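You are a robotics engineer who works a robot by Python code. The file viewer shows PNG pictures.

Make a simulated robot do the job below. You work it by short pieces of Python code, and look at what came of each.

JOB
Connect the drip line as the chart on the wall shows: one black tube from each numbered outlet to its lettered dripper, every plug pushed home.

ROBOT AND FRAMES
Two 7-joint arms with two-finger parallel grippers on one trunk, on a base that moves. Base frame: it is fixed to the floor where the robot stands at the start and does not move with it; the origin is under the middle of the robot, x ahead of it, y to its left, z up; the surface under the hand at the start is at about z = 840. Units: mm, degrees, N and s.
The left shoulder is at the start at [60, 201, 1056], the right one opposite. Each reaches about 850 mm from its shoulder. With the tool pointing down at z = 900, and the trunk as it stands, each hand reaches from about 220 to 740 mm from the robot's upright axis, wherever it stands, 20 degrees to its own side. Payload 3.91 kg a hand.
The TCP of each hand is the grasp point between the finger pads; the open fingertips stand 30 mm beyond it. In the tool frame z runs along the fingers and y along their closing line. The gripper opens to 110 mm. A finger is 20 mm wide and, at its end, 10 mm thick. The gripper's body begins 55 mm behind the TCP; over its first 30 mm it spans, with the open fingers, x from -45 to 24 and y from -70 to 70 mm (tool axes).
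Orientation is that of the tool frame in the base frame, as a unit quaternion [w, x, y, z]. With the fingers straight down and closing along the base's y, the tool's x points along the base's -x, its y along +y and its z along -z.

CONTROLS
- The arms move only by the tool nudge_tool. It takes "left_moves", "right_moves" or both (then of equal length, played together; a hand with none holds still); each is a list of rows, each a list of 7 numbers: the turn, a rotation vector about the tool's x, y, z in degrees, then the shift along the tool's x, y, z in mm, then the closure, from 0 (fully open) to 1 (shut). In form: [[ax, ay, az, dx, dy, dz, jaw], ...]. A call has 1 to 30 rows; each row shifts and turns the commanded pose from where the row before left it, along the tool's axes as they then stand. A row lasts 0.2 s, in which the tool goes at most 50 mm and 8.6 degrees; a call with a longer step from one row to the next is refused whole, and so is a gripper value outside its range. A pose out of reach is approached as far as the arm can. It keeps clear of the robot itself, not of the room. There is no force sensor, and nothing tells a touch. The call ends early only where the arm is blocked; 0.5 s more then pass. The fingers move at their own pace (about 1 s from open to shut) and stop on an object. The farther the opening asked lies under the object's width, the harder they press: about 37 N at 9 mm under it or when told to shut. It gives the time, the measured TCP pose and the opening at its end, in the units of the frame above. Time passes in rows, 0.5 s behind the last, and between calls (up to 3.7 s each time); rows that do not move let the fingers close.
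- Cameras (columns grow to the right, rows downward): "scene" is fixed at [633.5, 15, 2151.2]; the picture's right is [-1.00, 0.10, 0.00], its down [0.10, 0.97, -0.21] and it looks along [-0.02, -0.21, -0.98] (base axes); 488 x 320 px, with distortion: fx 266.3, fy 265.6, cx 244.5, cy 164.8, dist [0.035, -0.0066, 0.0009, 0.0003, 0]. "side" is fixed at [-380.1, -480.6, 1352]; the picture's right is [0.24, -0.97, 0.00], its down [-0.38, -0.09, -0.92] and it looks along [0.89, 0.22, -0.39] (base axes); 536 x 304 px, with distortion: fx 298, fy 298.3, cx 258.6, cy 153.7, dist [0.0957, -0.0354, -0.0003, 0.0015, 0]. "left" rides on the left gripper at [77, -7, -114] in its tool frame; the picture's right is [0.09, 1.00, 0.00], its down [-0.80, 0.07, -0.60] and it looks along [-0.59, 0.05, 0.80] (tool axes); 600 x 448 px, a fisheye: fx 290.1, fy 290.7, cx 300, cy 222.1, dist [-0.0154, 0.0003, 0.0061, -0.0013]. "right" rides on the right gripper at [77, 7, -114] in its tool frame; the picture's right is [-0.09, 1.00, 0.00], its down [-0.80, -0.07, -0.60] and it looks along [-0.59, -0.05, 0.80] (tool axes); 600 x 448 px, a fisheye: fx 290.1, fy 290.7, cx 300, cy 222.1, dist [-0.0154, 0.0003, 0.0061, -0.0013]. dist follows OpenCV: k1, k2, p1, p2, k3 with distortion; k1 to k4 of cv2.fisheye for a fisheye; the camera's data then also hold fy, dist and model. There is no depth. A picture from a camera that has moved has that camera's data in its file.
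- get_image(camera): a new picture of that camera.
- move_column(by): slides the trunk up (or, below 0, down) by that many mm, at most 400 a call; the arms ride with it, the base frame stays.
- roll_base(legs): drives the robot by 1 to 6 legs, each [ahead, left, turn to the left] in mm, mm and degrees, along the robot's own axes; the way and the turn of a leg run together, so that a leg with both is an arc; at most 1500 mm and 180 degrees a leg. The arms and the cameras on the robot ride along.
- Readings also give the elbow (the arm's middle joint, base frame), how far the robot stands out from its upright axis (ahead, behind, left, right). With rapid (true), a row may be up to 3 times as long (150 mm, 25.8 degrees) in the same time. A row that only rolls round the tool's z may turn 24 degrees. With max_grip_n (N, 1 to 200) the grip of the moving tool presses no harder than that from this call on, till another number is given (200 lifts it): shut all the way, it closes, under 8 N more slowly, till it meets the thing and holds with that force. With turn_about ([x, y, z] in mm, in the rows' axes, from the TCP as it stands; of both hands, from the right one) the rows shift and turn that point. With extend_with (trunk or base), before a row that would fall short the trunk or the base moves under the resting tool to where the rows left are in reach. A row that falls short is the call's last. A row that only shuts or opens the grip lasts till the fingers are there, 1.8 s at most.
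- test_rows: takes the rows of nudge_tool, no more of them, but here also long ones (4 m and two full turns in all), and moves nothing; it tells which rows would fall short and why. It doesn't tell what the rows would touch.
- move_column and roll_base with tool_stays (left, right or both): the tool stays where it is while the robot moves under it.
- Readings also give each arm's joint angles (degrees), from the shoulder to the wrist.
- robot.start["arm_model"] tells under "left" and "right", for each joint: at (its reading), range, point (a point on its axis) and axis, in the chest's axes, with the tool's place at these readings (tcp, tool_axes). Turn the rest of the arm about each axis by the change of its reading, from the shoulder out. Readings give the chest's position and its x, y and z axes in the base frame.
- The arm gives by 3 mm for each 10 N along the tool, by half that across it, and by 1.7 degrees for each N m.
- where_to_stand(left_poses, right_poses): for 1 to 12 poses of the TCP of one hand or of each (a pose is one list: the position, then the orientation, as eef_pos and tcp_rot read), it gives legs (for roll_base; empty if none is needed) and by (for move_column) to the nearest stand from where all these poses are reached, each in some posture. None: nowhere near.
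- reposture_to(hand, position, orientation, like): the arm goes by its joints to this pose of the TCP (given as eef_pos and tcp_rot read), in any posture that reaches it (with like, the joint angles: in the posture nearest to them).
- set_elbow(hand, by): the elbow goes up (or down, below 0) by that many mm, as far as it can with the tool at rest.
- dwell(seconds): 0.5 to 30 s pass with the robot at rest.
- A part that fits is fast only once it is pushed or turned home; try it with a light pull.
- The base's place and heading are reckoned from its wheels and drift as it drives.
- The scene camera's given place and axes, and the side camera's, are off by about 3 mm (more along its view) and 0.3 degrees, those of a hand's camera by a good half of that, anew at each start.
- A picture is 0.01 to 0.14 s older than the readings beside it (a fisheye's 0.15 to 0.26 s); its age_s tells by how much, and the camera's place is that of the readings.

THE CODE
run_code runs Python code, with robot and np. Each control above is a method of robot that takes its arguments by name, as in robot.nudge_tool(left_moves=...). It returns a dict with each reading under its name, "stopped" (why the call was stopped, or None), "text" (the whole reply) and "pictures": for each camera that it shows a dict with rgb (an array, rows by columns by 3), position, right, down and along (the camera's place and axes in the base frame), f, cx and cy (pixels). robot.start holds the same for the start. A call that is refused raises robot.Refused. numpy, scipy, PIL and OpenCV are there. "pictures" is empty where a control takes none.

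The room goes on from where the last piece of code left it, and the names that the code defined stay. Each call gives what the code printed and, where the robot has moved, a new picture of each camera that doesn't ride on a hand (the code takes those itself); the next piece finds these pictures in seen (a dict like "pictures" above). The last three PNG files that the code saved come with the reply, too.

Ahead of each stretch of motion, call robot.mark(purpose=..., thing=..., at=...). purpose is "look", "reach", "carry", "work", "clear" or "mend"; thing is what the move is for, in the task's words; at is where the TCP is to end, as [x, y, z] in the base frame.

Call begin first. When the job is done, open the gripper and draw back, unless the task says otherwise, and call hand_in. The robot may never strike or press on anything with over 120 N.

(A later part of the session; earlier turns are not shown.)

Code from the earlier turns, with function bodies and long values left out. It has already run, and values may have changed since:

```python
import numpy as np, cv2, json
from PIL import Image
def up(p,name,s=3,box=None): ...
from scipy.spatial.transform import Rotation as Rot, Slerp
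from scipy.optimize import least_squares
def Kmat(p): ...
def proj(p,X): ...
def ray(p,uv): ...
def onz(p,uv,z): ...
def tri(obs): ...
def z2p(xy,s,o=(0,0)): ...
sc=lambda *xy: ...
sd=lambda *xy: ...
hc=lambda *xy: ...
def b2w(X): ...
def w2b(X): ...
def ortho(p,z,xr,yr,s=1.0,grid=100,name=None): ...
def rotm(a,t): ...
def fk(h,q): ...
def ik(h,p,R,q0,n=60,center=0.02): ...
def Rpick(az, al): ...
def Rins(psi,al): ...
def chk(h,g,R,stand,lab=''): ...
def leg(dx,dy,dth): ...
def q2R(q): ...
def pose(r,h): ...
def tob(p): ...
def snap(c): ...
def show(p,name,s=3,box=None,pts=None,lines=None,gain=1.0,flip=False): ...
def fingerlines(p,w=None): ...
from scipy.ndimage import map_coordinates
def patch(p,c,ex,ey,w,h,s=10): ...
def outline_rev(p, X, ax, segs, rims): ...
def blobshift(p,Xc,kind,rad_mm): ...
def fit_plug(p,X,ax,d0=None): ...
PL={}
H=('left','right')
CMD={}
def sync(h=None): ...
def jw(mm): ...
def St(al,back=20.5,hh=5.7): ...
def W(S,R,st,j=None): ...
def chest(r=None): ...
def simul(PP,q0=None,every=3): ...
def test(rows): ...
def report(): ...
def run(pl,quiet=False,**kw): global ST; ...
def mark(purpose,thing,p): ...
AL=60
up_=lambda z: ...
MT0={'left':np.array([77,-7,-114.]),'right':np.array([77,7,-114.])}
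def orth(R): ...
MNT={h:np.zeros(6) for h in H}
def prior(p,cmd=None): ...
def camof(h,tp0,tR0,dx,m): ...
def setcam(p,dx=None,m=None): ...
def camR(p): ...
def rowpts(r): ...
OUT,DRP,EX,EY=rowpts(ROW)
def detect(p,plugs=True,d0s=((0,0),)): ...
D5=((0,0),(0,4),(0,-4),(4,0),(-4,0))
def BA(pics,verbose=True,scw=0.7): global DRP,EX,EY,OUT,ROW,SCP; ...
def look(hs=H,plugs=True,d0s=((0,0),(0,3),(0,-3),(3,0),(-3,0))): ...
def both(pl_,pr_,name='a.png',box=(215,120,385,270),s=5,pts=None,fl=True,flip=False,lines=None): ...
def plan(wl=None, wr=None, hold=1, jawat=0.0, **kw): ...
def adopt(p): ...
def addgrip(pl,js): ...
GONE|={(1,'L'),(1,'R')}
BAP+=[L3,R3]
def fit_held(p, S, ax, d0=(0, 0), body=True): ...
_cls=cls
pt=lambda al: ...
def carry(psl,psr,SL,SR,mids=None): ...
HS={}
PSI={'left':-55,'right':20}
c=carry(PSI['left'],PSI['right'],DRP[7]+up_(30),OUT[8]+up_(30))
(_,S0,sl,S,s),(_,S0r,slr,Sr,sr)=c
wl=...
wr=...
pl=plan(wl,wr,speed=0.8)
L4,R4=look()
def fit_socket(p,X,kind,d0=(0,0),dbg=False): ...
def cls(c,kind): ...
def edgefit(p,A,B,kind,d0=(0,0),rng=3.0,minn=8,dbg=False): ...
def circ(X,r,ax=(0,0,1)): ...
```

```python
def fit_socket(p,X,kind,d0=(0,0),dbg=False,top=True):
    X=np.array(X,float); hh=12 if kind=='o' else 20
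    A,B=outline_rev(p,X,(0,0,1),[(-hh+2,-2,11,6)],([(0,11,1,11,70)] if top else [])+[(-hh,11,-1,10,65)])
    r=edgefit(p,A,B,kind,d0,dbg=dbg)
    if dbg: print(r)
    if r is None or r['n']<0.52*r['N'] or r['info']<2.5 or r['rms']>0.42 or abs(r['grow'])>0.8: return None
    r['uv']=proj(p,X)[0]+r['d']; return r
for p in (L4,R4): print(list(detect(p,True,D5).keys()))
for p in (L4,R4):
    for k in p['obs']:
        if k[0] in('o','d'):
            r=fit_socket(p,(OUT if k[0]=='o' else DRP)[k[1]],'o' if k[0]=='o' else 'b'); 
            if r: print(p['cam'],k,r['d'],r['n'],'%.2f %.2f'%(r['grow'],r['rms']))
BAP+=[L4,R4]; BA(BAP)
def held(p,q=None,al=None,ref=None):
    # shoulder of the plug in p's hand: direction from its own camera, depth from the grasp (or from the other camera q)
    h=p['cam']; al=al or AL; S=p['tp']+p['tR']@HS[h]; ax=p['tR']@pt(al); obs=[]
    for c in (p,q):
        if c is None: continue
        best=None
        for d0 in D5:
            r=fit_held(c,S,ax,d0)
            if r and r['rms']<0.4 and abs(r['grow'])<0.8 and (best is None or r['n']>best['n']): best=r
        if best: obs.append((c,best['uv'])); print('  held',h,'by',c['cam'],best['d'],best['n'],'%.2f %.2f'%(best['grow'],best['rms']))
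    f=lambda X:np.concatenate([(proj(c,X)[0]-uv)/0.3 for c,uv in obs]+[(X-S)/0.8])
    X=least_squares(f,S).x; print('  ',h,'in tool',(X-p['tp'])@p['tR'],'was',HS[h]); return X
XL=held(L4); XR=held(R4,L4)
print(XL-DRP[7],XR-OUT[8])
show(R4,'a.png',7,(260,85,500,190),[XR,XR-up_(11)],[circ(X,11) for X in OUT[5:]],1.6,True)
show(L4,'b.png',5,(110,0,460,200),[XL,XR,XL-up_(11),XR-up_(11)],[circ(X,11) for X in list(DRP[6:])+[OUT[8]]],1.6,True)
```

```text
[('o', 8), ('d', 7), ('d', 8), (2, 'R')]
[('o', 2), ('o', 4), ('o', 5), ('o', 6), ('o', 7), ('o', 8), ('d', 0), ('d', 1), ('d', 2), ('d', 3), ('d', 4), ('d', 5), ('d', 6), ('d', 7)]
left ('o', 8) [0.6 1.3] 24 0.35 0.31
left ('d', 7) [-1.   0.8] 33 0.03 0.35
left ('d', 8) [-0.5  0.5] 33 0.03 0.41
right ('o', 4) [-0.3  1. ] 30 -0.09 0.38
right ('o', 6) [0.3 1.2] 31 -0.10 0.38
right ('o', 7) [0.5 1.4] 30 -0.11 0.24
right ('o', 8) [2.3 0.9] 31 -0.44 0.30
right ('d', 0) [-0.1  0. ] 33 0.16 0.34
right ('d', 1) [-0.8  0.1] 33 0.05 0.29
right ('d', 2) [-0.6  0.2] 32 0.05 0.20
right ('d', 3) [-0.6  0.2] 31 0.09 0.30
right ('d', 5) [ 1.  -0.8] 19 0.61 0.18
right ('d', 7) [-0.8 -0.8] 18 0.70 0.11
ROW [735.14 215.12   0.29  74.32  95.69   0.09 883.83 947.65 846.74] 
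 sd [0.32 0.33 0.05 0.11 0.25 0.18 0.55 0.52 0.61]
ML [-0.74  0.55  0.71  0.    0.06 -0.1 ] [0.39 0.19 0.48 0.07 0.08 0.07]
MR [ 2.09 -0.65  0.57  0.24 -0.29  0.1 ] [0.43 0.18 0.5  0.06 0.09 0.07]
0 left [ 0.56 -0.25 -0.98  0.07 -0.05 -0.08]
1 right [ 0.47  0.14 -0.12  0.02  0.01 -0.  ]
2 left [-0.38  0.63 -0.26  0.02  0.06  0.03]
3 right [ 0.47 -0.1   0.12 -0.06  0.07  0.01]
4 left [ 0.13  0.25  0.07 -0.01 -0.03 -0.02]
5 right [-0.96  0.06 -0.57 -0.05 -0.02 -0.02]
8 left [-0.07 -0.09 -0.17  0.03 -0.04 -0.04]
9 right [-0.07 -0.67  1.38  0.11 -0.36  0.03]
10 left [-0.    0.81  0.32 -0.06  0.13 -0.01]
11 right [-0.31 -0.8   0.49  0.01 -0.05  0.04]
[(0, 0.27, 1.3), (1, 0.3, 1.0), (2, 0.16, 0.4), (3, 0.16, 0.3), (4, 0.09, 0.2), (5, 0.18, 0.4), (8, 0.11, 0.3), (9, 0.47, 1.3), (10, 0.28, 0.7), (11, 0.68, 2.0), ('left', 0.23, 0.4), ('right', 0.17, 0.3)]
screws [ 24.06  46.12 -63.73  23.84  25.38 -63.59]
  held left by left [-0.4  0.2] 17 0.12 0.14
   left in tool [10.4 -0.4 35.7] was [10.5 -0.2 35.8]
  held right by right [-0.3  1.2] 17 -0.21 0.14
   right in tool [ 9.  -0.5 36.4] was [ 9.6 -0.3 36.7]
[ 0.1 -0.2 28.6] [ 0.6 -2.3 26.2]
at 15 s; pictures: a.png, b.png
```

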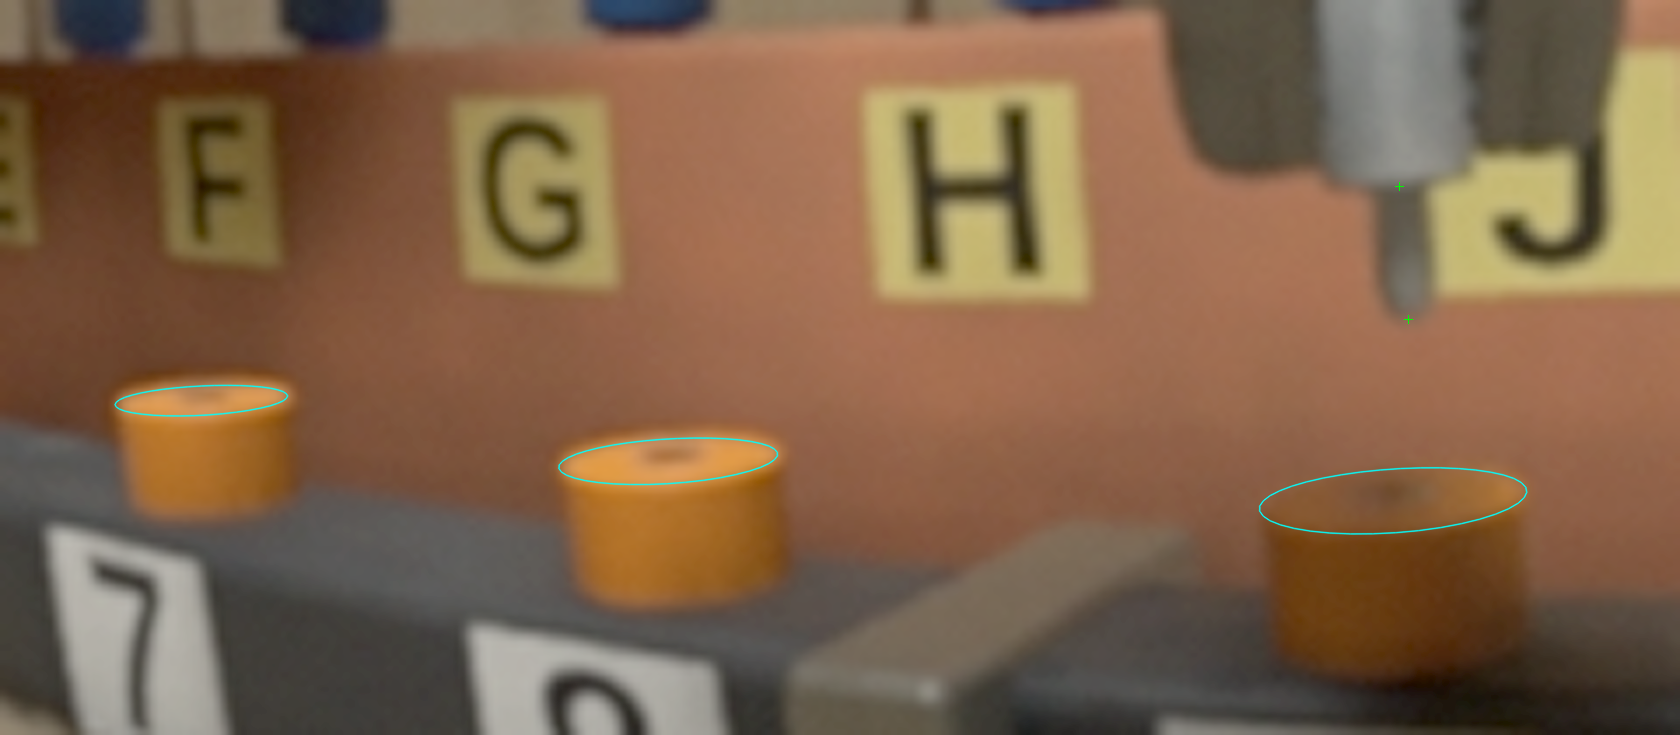

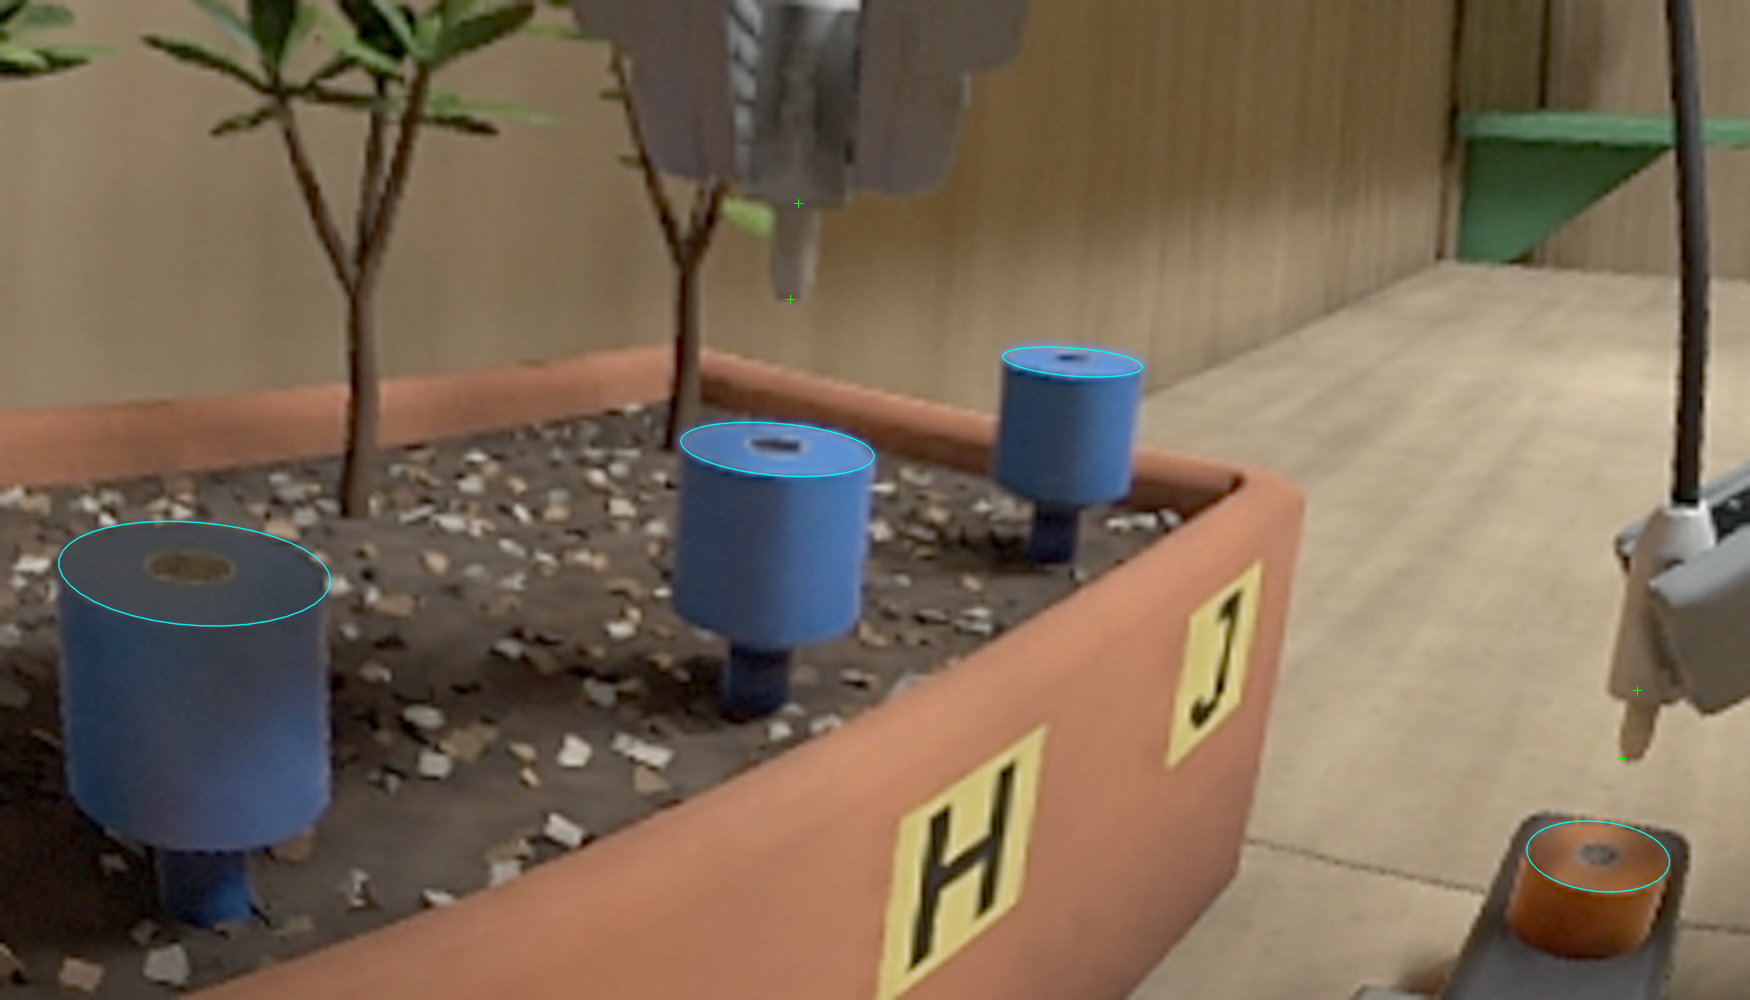

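```python
ut=lambda al:np.array([np.cos(np.radians(al)),0,-np.sin(np.radians(al))])
CORNER=np.array([-10,0,30.])
def sethh(h,S_t,hh,al=None):
    al=al or AL; u=ut(al); v=(S_t-(MT0[h]+MNT[h][:3])); v/=np.linalg.norm(v)
    return S_t+v*(hh-u@(S_t-CORNER))/(u@v)
HS['left']=sethh('left',(XL-L4['tp'])@L4['tR'],5.5); HS['right']=sethh('right',(XR-R4['tp'])@R4['tR'],5.6); print(HS)
BAP=[p for p in BAP if p['id']!=9]
adopt(L4); adopt(R4)
wl=[W(DRP[7]+up_(14),Rins(PSI['left'],AL),HS['left'])]; wr=[W(OUT[8]+up_(14),Rins(PSI['right'],AL),HS['right'])]
mark('carry','plugs to dripper H and outlet 9',wl[-1][0])
run(plan(wl,wr,speed=0.2))
L5,R5=look()
def pnp(p,sp=0.7,sr=0.1,near=None):
    ks=[k for k in p['obs'] if k[0] in('o','d') or k not in GONE]
    X=np.array([OUT[k[1]] if k[0]=='o' else DRP[k[1]] if k[0]=='d' else PL[k] for k in ks]).reshape(-1,3); U=np.array([p['obs'][k] for k in ks]).reshape(-1,2)
    w=np.clip(250/np.linalg.norm(X-p['position'],axis=1),0.3,1.2)[:,None]
    f=lambda d:np.r_[((proj(setcam(dict(p),d),X)-U)*w/0.3).ravel() if len(X) else [],d[:3]/sp,d[3:]/sr]
    s=least_squares(f,np.zeros(6),loss='soft_l1',f_scale=1.5); p['dx']=s.x; setcam(p)
    e=proj(p,X)-U if len(X) else np.zeros((1,2))
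    with np.printoptions(precision=2): print(' pnp',p['cam'],s.x,'n',len(X),'rms %.2f max %.1f'%(np.sqrt((e**2).mean()),abs(e).max()),'est-cmd',p['tp']-p['cmd'][0])
for p in (L5,R5): pnp(p)
XL=held(L5); XR=held(R5,L5); print(XL-DRP[7],XR-OUT[8])
def zoom(p,X,s=10,w=45,h=45,pts=None,lines=None,gain=1.6):
    u=proj(p,X)[0]; u=np.clip(u,[w,h],[599-w,447-h]).astype(int)
    return show(p,None,s,(u[0]-w,u[1]-h,u[0]+w,u[1]+h),pts,lines,gain,True)
def zs(items,name='a.png',**kw):
    ims=[zoom(p,X,pts=pts,lines=[circ(X,11)],**kw) for p,X,pts in items]
    Image.fromarray(np.hstack(ims)).save(name)
zs([(L5,DRP[7],[XL-up_(11),DRP[7]]),(R5,OUT[8],[XR-up_(11),OUT[8]]),(L5,OUT[8],[XR-up_(11),OUT[8]])],s=7,w=38,h=55)
```

```text
{'left': array([10.5, -0.4, 35.5]), 'right': array([ 9.7, -0.4, 34.9])}
left tcp [818.5  12.6 987.9] meas-cmd [ 0.8 -1.2 -0.6] rot [ 0.4 -0.1  0.3] open 10.5 q [-0.3, 63.9, 31.1, 66.3, -6.1, 15.9, -50.5]
right tcp [713.2 -89.3 924. ] meas-cmd [0.6 1.2 0.3] rot [-0. -0. -0.] open 10.6 q [4.3, 38.7, -6.3, 113.1, -32.1, -30.9, -1.1]
chest [ 133.   102.4 1055.5] t 16.0
left 12 [('o', 8), ('d', 7)]
right 13 [('o', 4), ('o', 5), ('o', 6), ('o', 7), ('o', 8), ('d', 0), ('d', 1), ('d', 2), ('d', 3), ('d', 4), ('d', 6)]
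 pnp left [-0.74  0.    0.86  0.01  0.   -0.03] n 2 rms 0.07 max 0.1 est-cmd [-0.55 -0.6   0.8 ]
 pnp right [-0.26 -0.07 -0.05 -0.04  0.04  0.03] n 11 rms 0.32 max 0.8 est-cmd [0.16 0.84 0.02]
   left in tool [10.5 -0.4 35.5] was [10.5 -0.4 35.5]
  held right by right [-0.   0.2] 15 -0.21 0.17
   right in tool [ 9.6 -0.4 34.9] was [ 9.7 -0.4 34.9]
[-0.5 -0.5 14.7] [ 0.2  0.8 14.1]
at 16 s; pictures: scene, side, a.png
```

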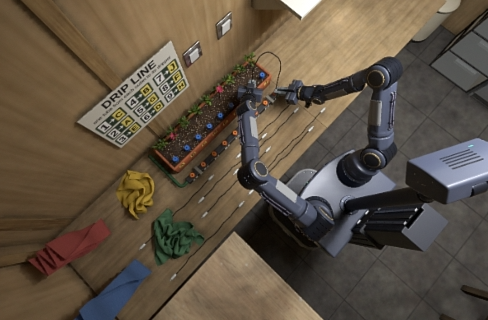

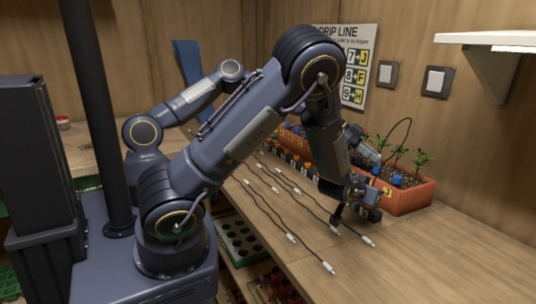

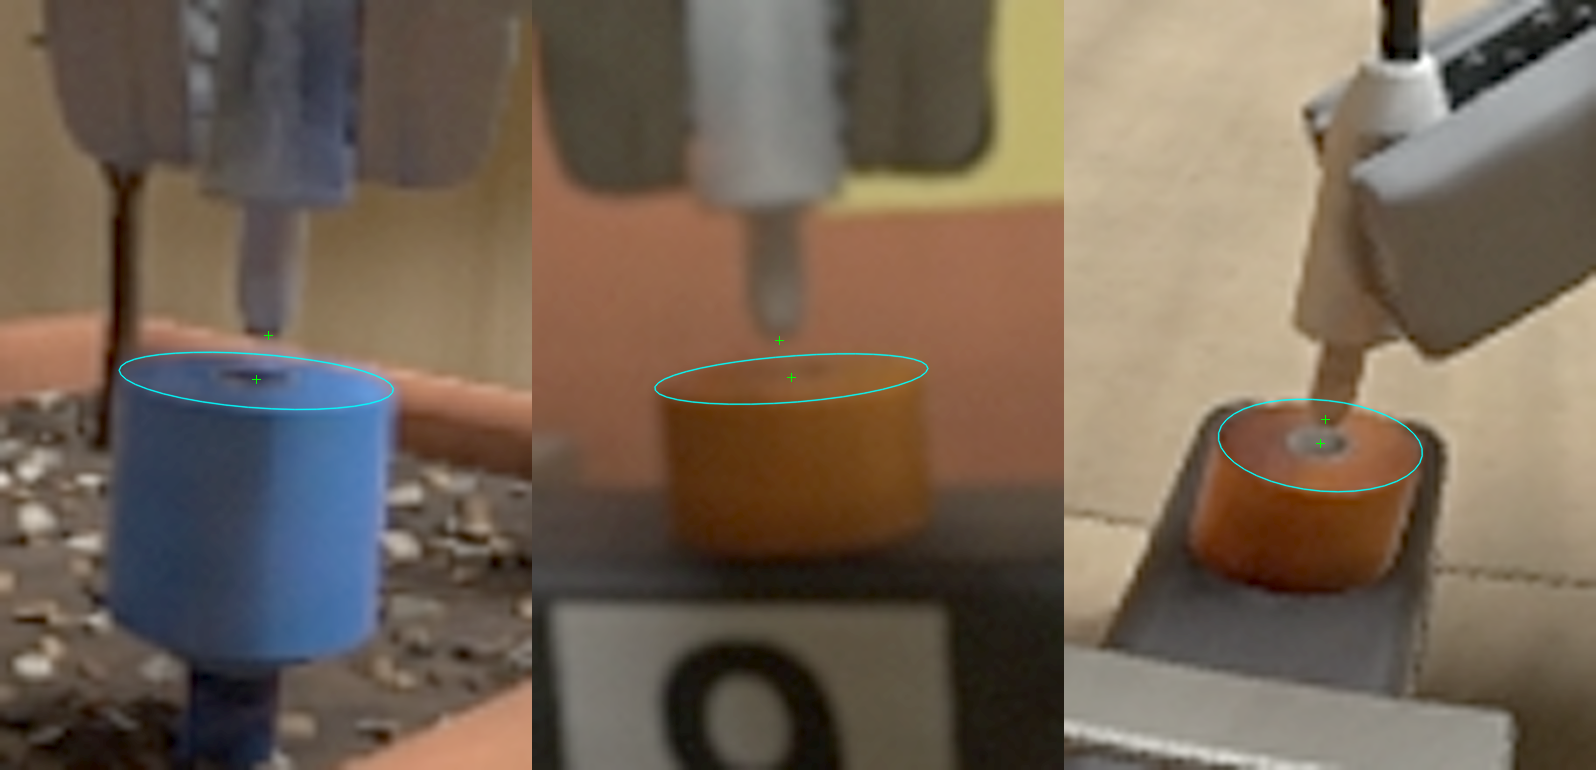

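```python
adopt(L5); adopt(R5)
TL=DRP[7]+[-0.3,-0.2,0]; TR=OUT[8]+[0.7,0.1,0]
RL,RR=Rins(PSI['left'],AL),Rins(PSI['right'],AL)
wl=[W(TL+up_(12),RL,HS['left']),W(TL-up_(2.5),RL,HS['left'])]; wr=[W(TR+up_(12),RR,HS['right']),W(TR-up_(2.5),RR,HS['right'])]
mark('work','push plugs home in dripper H and outlet 9',wl[-1][0])
run(plan(wl,wr,speed=0.09))
L6,R6=look()
for p in (L6,R6): pnp(p,1.0,0.2)
XL=L6['tp']+L6['tR']@HS['left']; XR=R6['tp']+R6['tR']@HS['right']; print(XL-DRP[7],XR-OUT[8])
zs([(L6,DRP[7],[XL]),(R6,OUT[8],[XR]),(L6,OUT[8],[XR])],s=7,w=38,h=65)
```

```text
left tcp [817.1  13.5 973.8] meas-cmd [-0.3 -0.2  1.8] rot [-0.4 -0.3 -0.1] open 10.5 q [1.6, 66.2, 33.3, 66.1, -6.5, 15.0, -52.7]
right tcp [714.2 -90.1 910.3] meas-cmd [0.8 0.2 3.1] rot [ 0.2 -0.2 -0.3] open 10.6 q [5.0, 41.1, -6.5, 112.5, -32.0, -32.8, -1.6]
chest [ 131.4  102.1 1056.9] t 17.6
left 14 [('o', 8)]
right 15 [('o', 1), ('o', 2), ('o', 7), ('d', 0), ('d', 1), ('d', 2), ('d', 3), ('d', 4)]
 pnp left [ 0.46 -0.43  1.43 -0.1   0.03  0.05] n 1 rms 0.04 max 0.1 est-cmd [-0.19 -0.18  4.19]
 pnp right [-0.52  0.33  0.04 -0.08  0.21  0.23] n 8 rms 0.36 max 0.8 est-cmd [0.07 0.62 3.42]
[-0.4 -0.7  2. ] [0.8 0.8 0.9]
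at 18 s; pictures: scene, side, a.png
```

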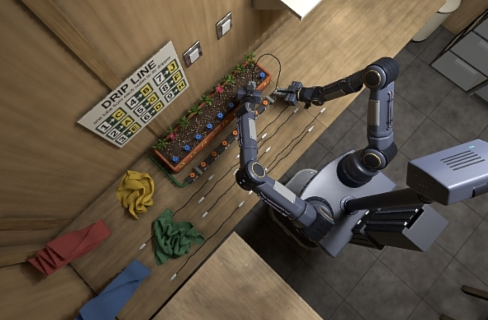

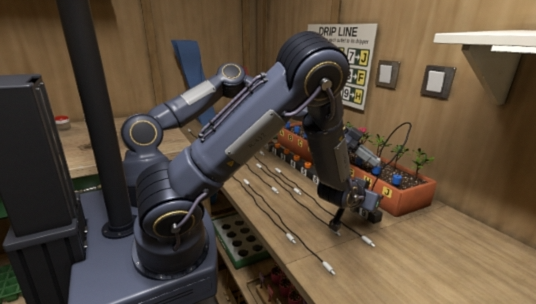

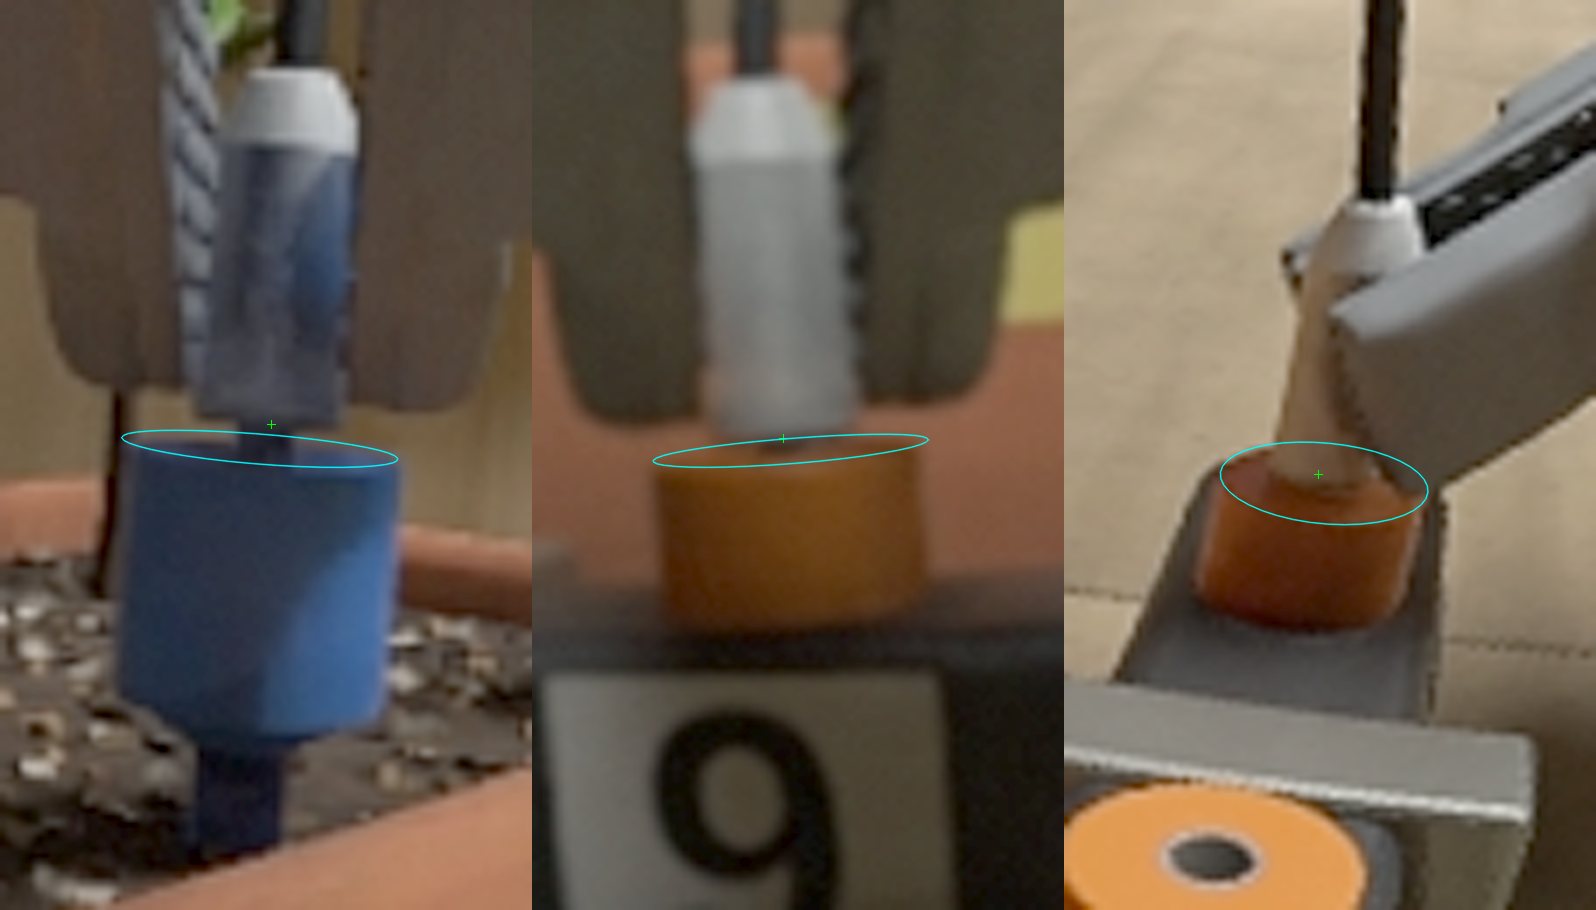

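```python
wl=[W(TL-up_(6),RL,HS['left'])]; wr=[W(TR-up_(5.5),RR,HS['right'])]
mark('work','push plugs home in dripper H and outlet 9',wl[-1][0])
run(plan(wl,wr,speed=0.05))
L7,R7=look()
for p in (L7,R7): pnp(p,1.0,0.2)
XL=L7['tp']+L7['tR']@HS['left']; XR=R7['tp']+R7['tR']@HS['right']; print(XL-DRP[7],XR-OUT[8])
zs([(L7,DRP[7],[XL]),(R7,OUT[8],[XR]),(L7,OUT[8],[XR])],s=7,w=38,h=65)
```

```text
left tcp [817.1  14.4 973.9] meas-cmd [-0.3  0.8  5.4] rot [-0.7 -0.5 -0. ] open 10.5 q [1.9, 66.6, 33.8, 66.2, -6.6, 14.6, -53.1]
right tcp [712.7 -89.5 907.7] meas-cmd [-0.6  0.8  3.5] rot [ 0.2 -0.4 -0.1] open 10.6 q [5.1, 41.5, -6.6, 112.4, -31.9, -33.2, -1.8]
chest [ 130.8  102.2 1057.1] t 18.6
left 16 [('o', 8), ('d', 8)]
right 17 [('o', 1), ('o', 2), ('o', 3), ('o', 7), ('o', 8), ('d', 0), ('d', 1), ('d', 2), ('d', 3), ('d', 4)]
 pnp left [-0.36  0.29  0.36 -0.03  0.14  0.  ] n 2 rms 0.06 max 0.1 est-cmd [-0.48  1.13  5.6 ]
 pnp right [-0.82 -0.54  0.81 -0.11  0.3   0.09] n 10 rms 0.44 max 0.9 est-cmd [-0.92 -0.04  5.  ]
[-0.7  0.5 -0. ] [-0.2  0.1 -0.5]
at 19 s; pictures: scene, side, a.png
```

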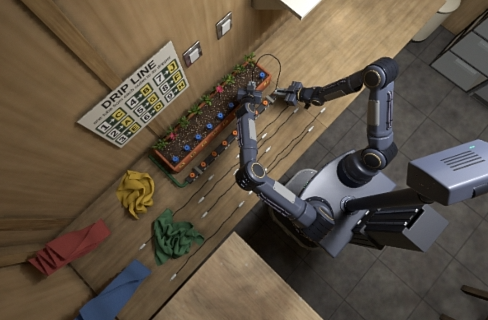

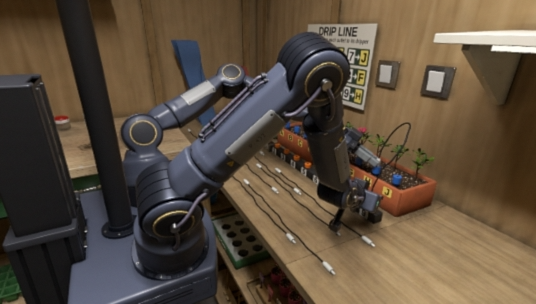

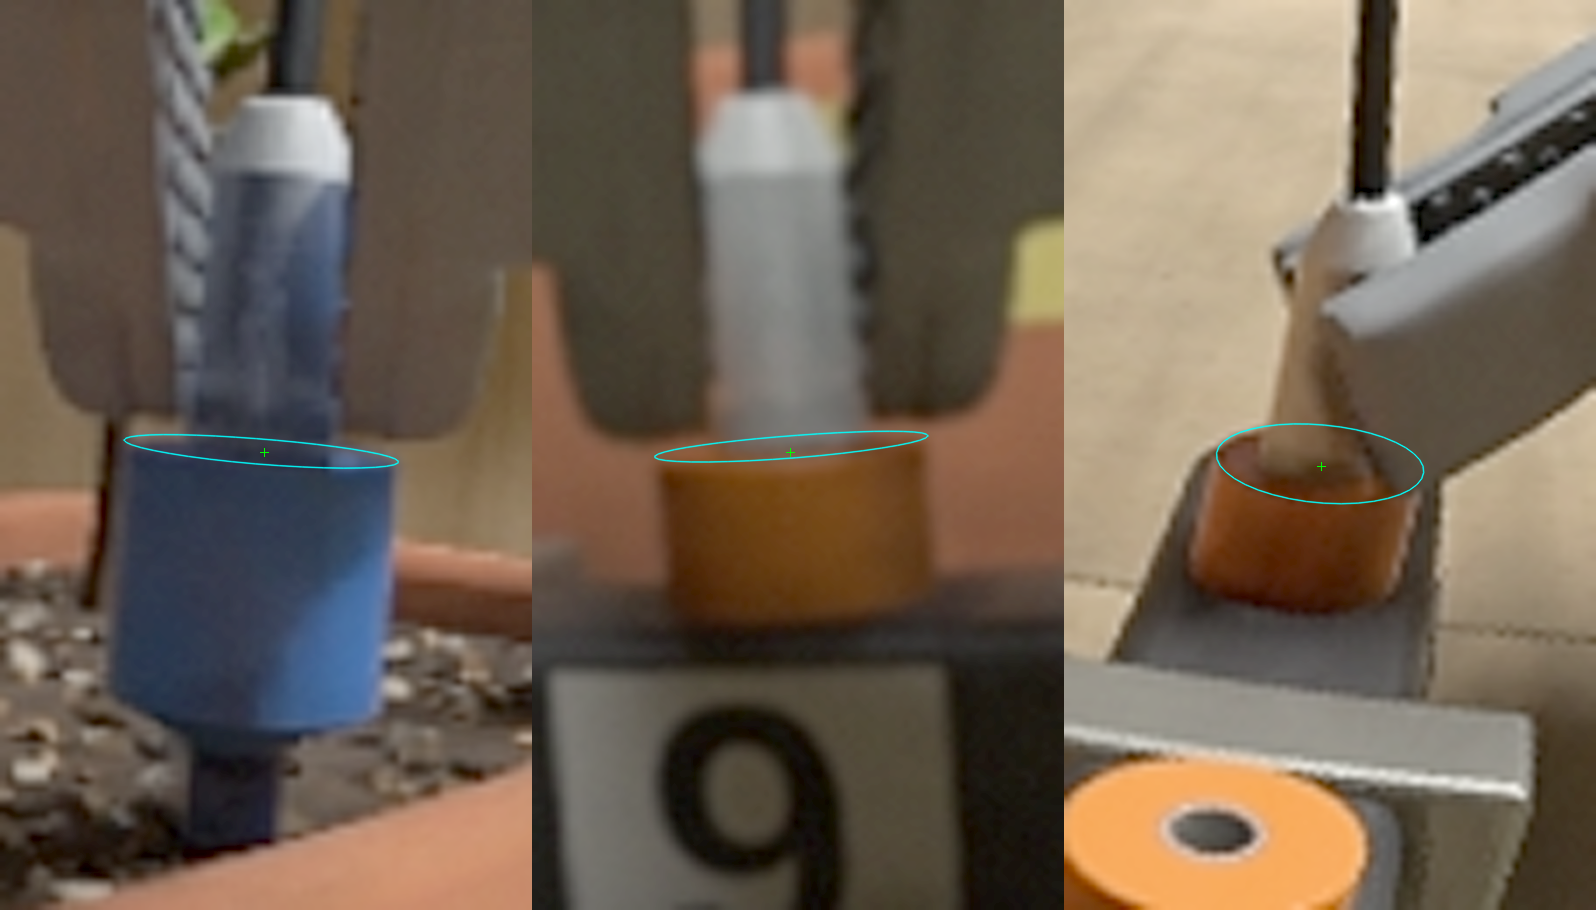

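```python
wl=[W(TL-up_(7.2),RL,HS['left'])]; wr=[W(TR-up_(5.8),RR,HS['right'])]
mark('work','push plugs home and try them with a light pull',wl[-1][0])
def cat(*steps):
    # chain plans; each step is (wl,wr,kwargs[,grips])
    save={h:list(CMD[h]) for h in H}; rows={}; PP={}
    hs=[h for i,h in enumerate(H) if any(s[i] for s in steps)]
    for s in steps:
        ws=[(s[i] or [tuple(CMD[h])]) if h in hs else None for i,h in enumerate(H)]
        r,p=plan(ws[0],ws[1],**s[2])
        if len(s)>3: r,p=addgrip((r,p),s[3])
        for h in r: rows.setdefault(h,[]).extend(r[h]); PP.setdefault(h,[]).extend(p[h]); CMD[h]=list(p[h][-1])
    for h in H: CMD[h]=save[h]
    return rows,PP
pl=cat((wl,wr,dict(speed=1,minrows=1,hold=1)),([W(TL+up_(1.8),RL,HS['left'])],[W(TR+up_(1.8),RR,HS['right'])],dict(speed=0.1)))
run(pl)
L8,R8=look()
for p in (L8,R8): pnp(p,1.0,0.2)
XL=L8['tp']+L8['tR']@HS['left']; XR=R8['tp']+R8['tR']@HS['right']; print(XL-DRP[7],XR-OUT[8])
zs([(L8,DRP[7],[XL]),(R8,OUT[8],[XR]),(L8,OUT[8],[XR])],s=7,w=38,h=65)
```

```text
left tcp [817.5  14.1 974.4] meas-cmd [ 0.1  0.4 -1.9] rot [-0.1  0.2 -0.2] open 10.5 q [1.1, 65.8, 32.7, 66.3, -6.5, 15.2, -52.1]
right tcp [713.2 -89.4 908.2] meas-cmd [-0.1  0.9 -3.3] rot [-0.1  0.7 -0.2] open 10.6 q [4.8, 40.7, -6.4, 112.5, -32.1, -31.5, -1.4]
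chest [ 132.9  101.6 1056.5] t 20.1
left 18 [('d', 8)]
right 19 [('o', 2), ('o', 3), ('o', 5), ('o', 7), ('o', 8), ('d', 0), ('d', 1), ('d', 2), ('d', 3), ('d', 4)]
 pnp left [-0.51 -0.29  0.69 -0.05  0.   -0.04] n 1 rms 0.03 max 0.0 est-cmd [ 0.35 -0.02 -1.59]
 pnp right [-0.6  -0.69  1.41 -0.18  0.05  0.11] n 10 rms 0.57 max 1.8 est-cmd [-0.54  0.13 -1.26]
[-0.1 -0.3  0.2] [-0.1  0.1  0.2]
at 20 s; pictures: scene, side, a.png
```

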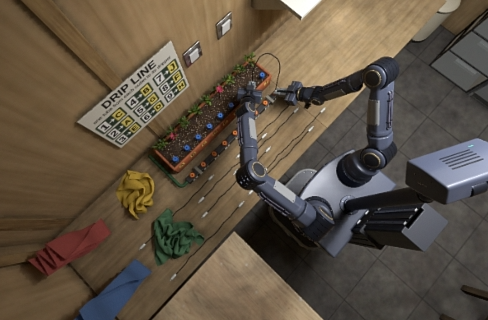

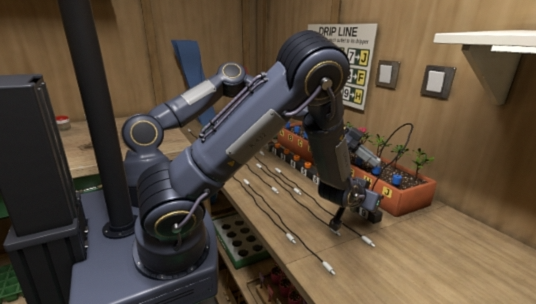

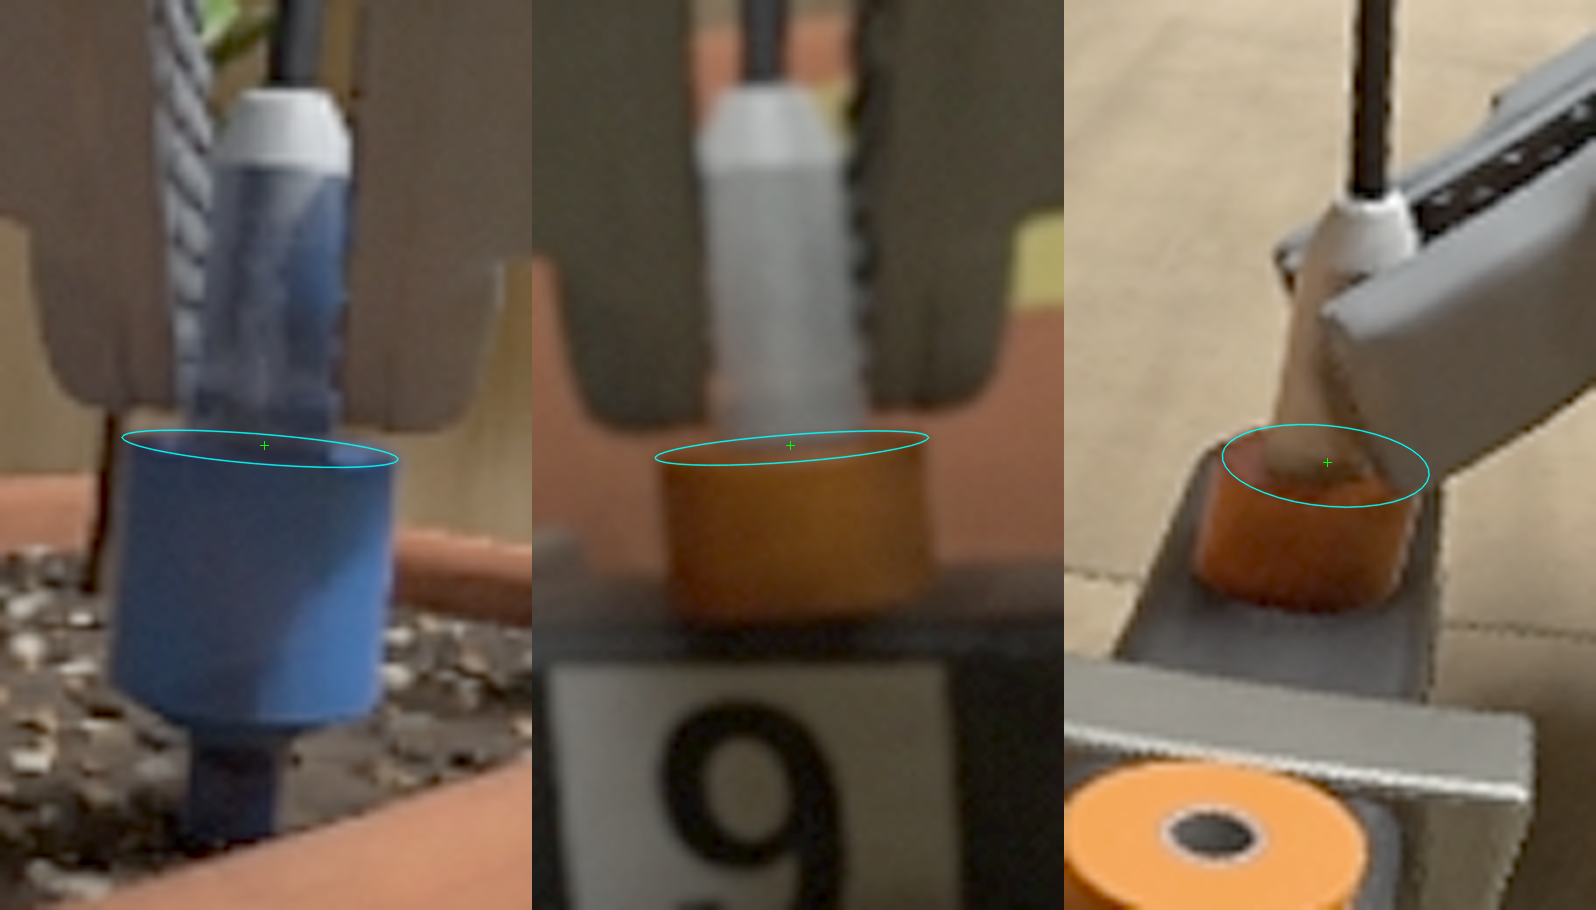

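```python
def gboxes(h,w):
    B=[]
    for s in(-1,1):
        B.append(((0,s*(w/2+5),20),(10,5,10),'tip')); B.append(((0,s*(w/2+9),-22.5),(11,9,32.5),'finger'))
    B+= [((-10.5,0,-70),(34.5,72,15),'body'),((-6,0,-100),(39,75,15),'body2'),((0,0,-165),(48,48,50),'wrist'),((0,0,-205),(55,55,50),'wrist2'),((86,MT0[h][1],-126),(22,20,22),'cam'),((55,MT0[h][1],-150),(25,12,20),'stalk')]
    return B
def gdist(h,p,R,w,X):
    Y=(X-p)@R; best=(1e9,None,None)
    for c,e,n in gboxes(h,w):
        d=np.abs(Y-c)-e; dd=np.linalg.norm(np.maximum(d,0),axis=1)+np.minimum(d.max(1),0); i=dd.argmin()
        if dd[i]<best[0]: best=(dd[i],n,X[i])
    return best
def gpoints(h,p,R,w,k=3):
    g=np.stack(np.meshgrid(*[np.linspace(-1,1,k)]*3),-1).reshape(-1,3)
    return np.vstack([np.array(c)+g*np.array(e) for c,e,n in gboxes(h,w)])@R.T+p
def grid(xs,ys,zs): return np.stack(np.meshgrid(xs,ys,zs),-1).reshape(-1,3).astype(float)
ARCH={}
def obstacles():
    o={}
    ys=np.arange(-125,550,6.)
    o['manifold']=np.vstack([grid([720,735,750],ys,[872]),grid([712,735,758],[-45,472],[876])])
    o['planter']=np.vstack([grid([798,812,870,945],np.arange(-130,550,6.),[924]),grid([798],np.arange(-130,550,8.),[860,890])])
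    o['sockets']=np.vstack([circ(X,11)[::4] for X in np.vstack([OUT,DRP])])
    o['plants']=grid([885,910],np.arange(-110,540,10.),[985,1010,1030])
    for k,a in ARCH.items(): o['arch'+k]=a
    return o
def clearance(PP,lim=22,skip=()):
    o=obstacles(); N=len(next(iter(PP.values())))
    seq={h:(PP[h] if h in PP else [tuple(CMD[h])]*N) for h in H}
    for h in PP:
        for name,X in o.items():
            if name in skip: continue
            ds=[gdist(h,p,R,max(110*(1-j),11),X) for p,R,j in seq[h]]; i=int(np.argmin([d[0] for d in ds]))
            if ds[i][0]<lim: print('  near:',h,name,'row',i,'/',N,'%.0f'%ds[i][0],ds[i][1],np.round(ds[i][2]),[int(d[0]) for d in ds] if name.startswith('arch') else '')
        zm=[gpoints(h,p,R,20,2)[32:,2].min() for p,R,j in seq[h]]
        if min(zm)<841+20: print('  low body',h,np.argmin(zm),round(min(zm)))
    dd=[gdist('left',a[0],a[1],25,gpoints('right',b[0],b[1],25,5))[0] for a,b in zip(seq['left'],seq['right'])]
    print('  hand-hand min %.0f at row %d'%(min(dd),int(np.argmin(dd))))
def nominal_arch(a,b,lean=(0,0),L=411.):
    a=np.array(a)+up_(28.5); b=np.array(b)+up_(28.5); t=np.linspace(0,1,70)[:,None]; ln=np.r_[lean,0]
    for hh in np.arange(120,400,3.):
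        c1=a+up_(hh*0.45); c3=b+up_(hh*0.45); c2=(a+b)/2+up_(hh)+ln*2.67
        C=(1-t)**4*a+4*(1-t)**3*t*c1+6*(1-t)**2*t**2*c2+4*(1-t)*t**3*c3+t**4*b
        if np.linalg.norm(np.diff(C,axis=0),axis=1).sum()>L: break
    return np.vstack([a-up_(24),a-up_(12),C,b-up_(12),b-up_(24)])
ARCH['9H']=nominal_arch(OUT[8],DRP[7],(0,-40))
evec=lambda ps:np.array([np.cos(np.radians(ps)),np.sin(np.radians(ps)),0])
def mix(Ra,Rb,f): return Slerp([0,1],Rot.from_matrix([Ra,Rb]))(f).as_matrix()
st=St(AL,back=21.2,hh=5.6)
RPL,RPR=Rpick(90.3,AL),Rpick(-89.7,AL)
wl=[W(TL-40*evec(-55)+up_(14),RL,HS['left']),W([715,170,1000],mix(RL,RPL,0.45),st),W(PL[(2,'L')]+up_(45),RPL,st)]
wr=[W(TR-40*evec(20)+up_(14),RR,HS['right']),W([655,-135,925],mix(RR,RPR,0.45),st),W(PL[(2,'R')]+up_(45),RPR,st)]
pl=cat(([W(TL+up_(0.5),RL,HS['left'],jw(21))],[W(TR+up_(0.5),RR,HS['right'],jw(21))],dict(minrows=1,hold=1)),(wl,wr,dict(speed=0.9)))
print(len(pl[0]['left'])); clearance(pl[1]); simul(pl[1],every=4); print(test(pl[0]))
```

```text
22
  near: left sockets row 1 / 22 4 tip [821.  -7. 948.] 
  near: left arch9H row 0 / 22 10 tip [832.  -7. 964.] [10, 10, 10, 15, 40, 63, 86, 108, 131, 153, 175, 195, 203, 203, 203, 205, 207, 201, 189, 178, 173, 173]
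  near: right manifold row 1 / 22 15 tip [735. -95. 872.] 
  near: right sockets row 1 / 22 4 tip [728. -76. 884.] 
  near: right arch9H row 0 / 22 10 tip [737. -82. 900.] [10, 10, 10, 14, 34, 42, 48, 54, 60, 66, 71, 68, 58, 48, 39, 31, 23, 18, 16, 16, 16, 16]
  hand-hand min 67 at row 20
left 3 [  3.  63.  33.  70.  -7.  14. -52.] e0 wrist [ 706.  173. 1084.]
left 7 [ -0.  47.  22.  77. -11.  33. -47.] e0 wrist [ 679.  219. 1166.]
left 11 [ -8.  39.  13.  77. -20.  56. -47.] e0 wrist [ 665.  224. 1226.]
left 15 [-14.  43.   5.  79. -33.  65. -47.] e0 wrist [ 662.  194. 1183.]
left 19 [-21.  50.  -4.  84. -45.  70. -46.] e0 wrist [ 650.  165. 1106.]
left 21 [-22.  51.  -6.  85. -46.  70. -46.] e0 wrist [ 647.  162. 1095.]
right 3 [  7.  38.  -6. 116. -33. -33.  -3.] e0 wrist [ 531. -157. 1019.]
right 7 [ 21.  27.  13. 115. -61.  -1.   6.] e0 wrist [ 532. -172. 1091.]
right 11 [ 33.  29.  39. 106. -54.  38. -19.] e0 wrist [ 568. -152. 1148.]
right 15 [ 19.  37.  30.  96. -59.  60. -33.] e0 wrist [ 617. -108. 1141.]
right 19 [  6.  45.  19.  90. -65.  74. -44.] e0 wrist [ 647.  -56. 1101.]
right 21 [  3.  46.  15.  90. -64.  74. -46.] e0 wrist [ 649.  -51. 1095.]
every row is in reach
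at 20 s; pictures: scene, side
```

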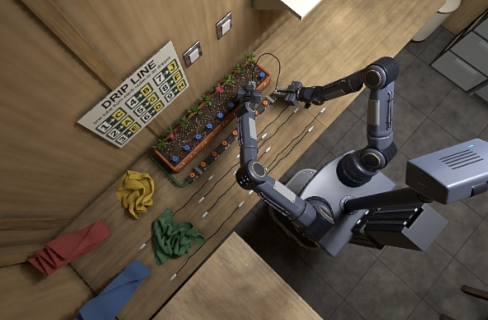

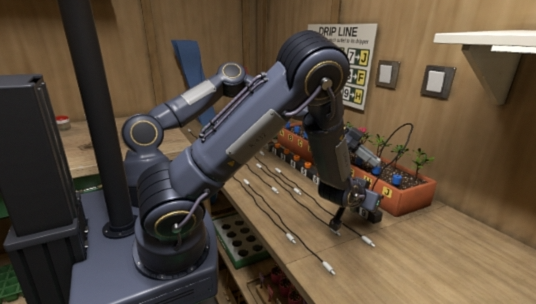

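```python
pl=cat(([W(TL+up_(0.3),RL,HS['left'])],[W(TR+up_(0.3),RR,HS['right'])],dict(minrows=1,hold=0),{'left':jw(21),'right':jw(21)}))
mark('clear','plugs in dripper H and outlet 9',wl[0][0])
# the release and the way on run as one call
pl=cat(([W(TL+up_(0.3),RL,HS['left'])],[W(TR+up_(0.3),RR,HS['right'])],dict(minrows=1,hold=0),{'left':jw(21),'right':jw(21)}))
run(pl,quiet=True)
mark('reach','black tube for outlet 7 to dripper J',wl[-1][0])
run(plan(wl,wr,speed=0.9))
L9,R9=look()
for p in (L9,R9): pnp(p)
SC=snap('scene'); SD=snap('side')
show(L9,'a.png',2,None,np.vstack([OUT,DRP]),[ARCH['9H']],1.2)
show(R9,'b.png',2,None,np.vstack([OUT,DRP]),[ARCH['9H']],1.2)
def fixed(name='c.png',lines=None):
    global SC,SD
    SC=snap('scene'); SD=snap('side')
    a=show(SC,None,5,(140,35,320,215),None,lines,1.2); b=show(SD,None,5,(255,70,455,250),None,lines,1.2)
    Image.fromarray(np.hstack([a,b])).save(name)
fixed(lines=[ARCH['9H']])
```

```text
left tcp [648.  264.4 917. ] meas-cmd [ 1.2  0.1 -0.1] rot [-0.2  0.  -0.2] open 20.6 q [-19.5, 50.9, -2.5, 85.2, -48.2, 71.3, -44.7]
right tcp [ 649.8 -150.7  916.9] meas-cmd [ 0.5  2.5 -0.2] rot [ 0.2  0.2 -0.3] open 20.5 q [10.3, 48.0, 26.8, 89.5, -70.4, 80.4, -43.2]
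chest [ 132.8  101.6 1056.9] t 26.6
left 20 [('o', 2), ('o', 3), ('d', 4), ('d', 5), (4, 'L'), (6, 'L'), (7, 'L')]
right 21 [('d', 7), ('d', 8), (2, 'R'), (6, 'R'), (7, 'R')]
 pnp left [ 0.01 -0.4  -1.23 -0.01 -0.02 -0.06] n 7 rms 0.28 max 0.8 est-cmd [ 0.56 -0.44 -1.04]
 pnp right [-0.17 -0.68 -1.42 -0.13  0.1   0.1 ] n 5 rms 0.25 max 0.6 est-cmd [ 0.37  1.86 -0.71]
at 27 s; pictures: scene, side, a.png, b.png, c.png
```

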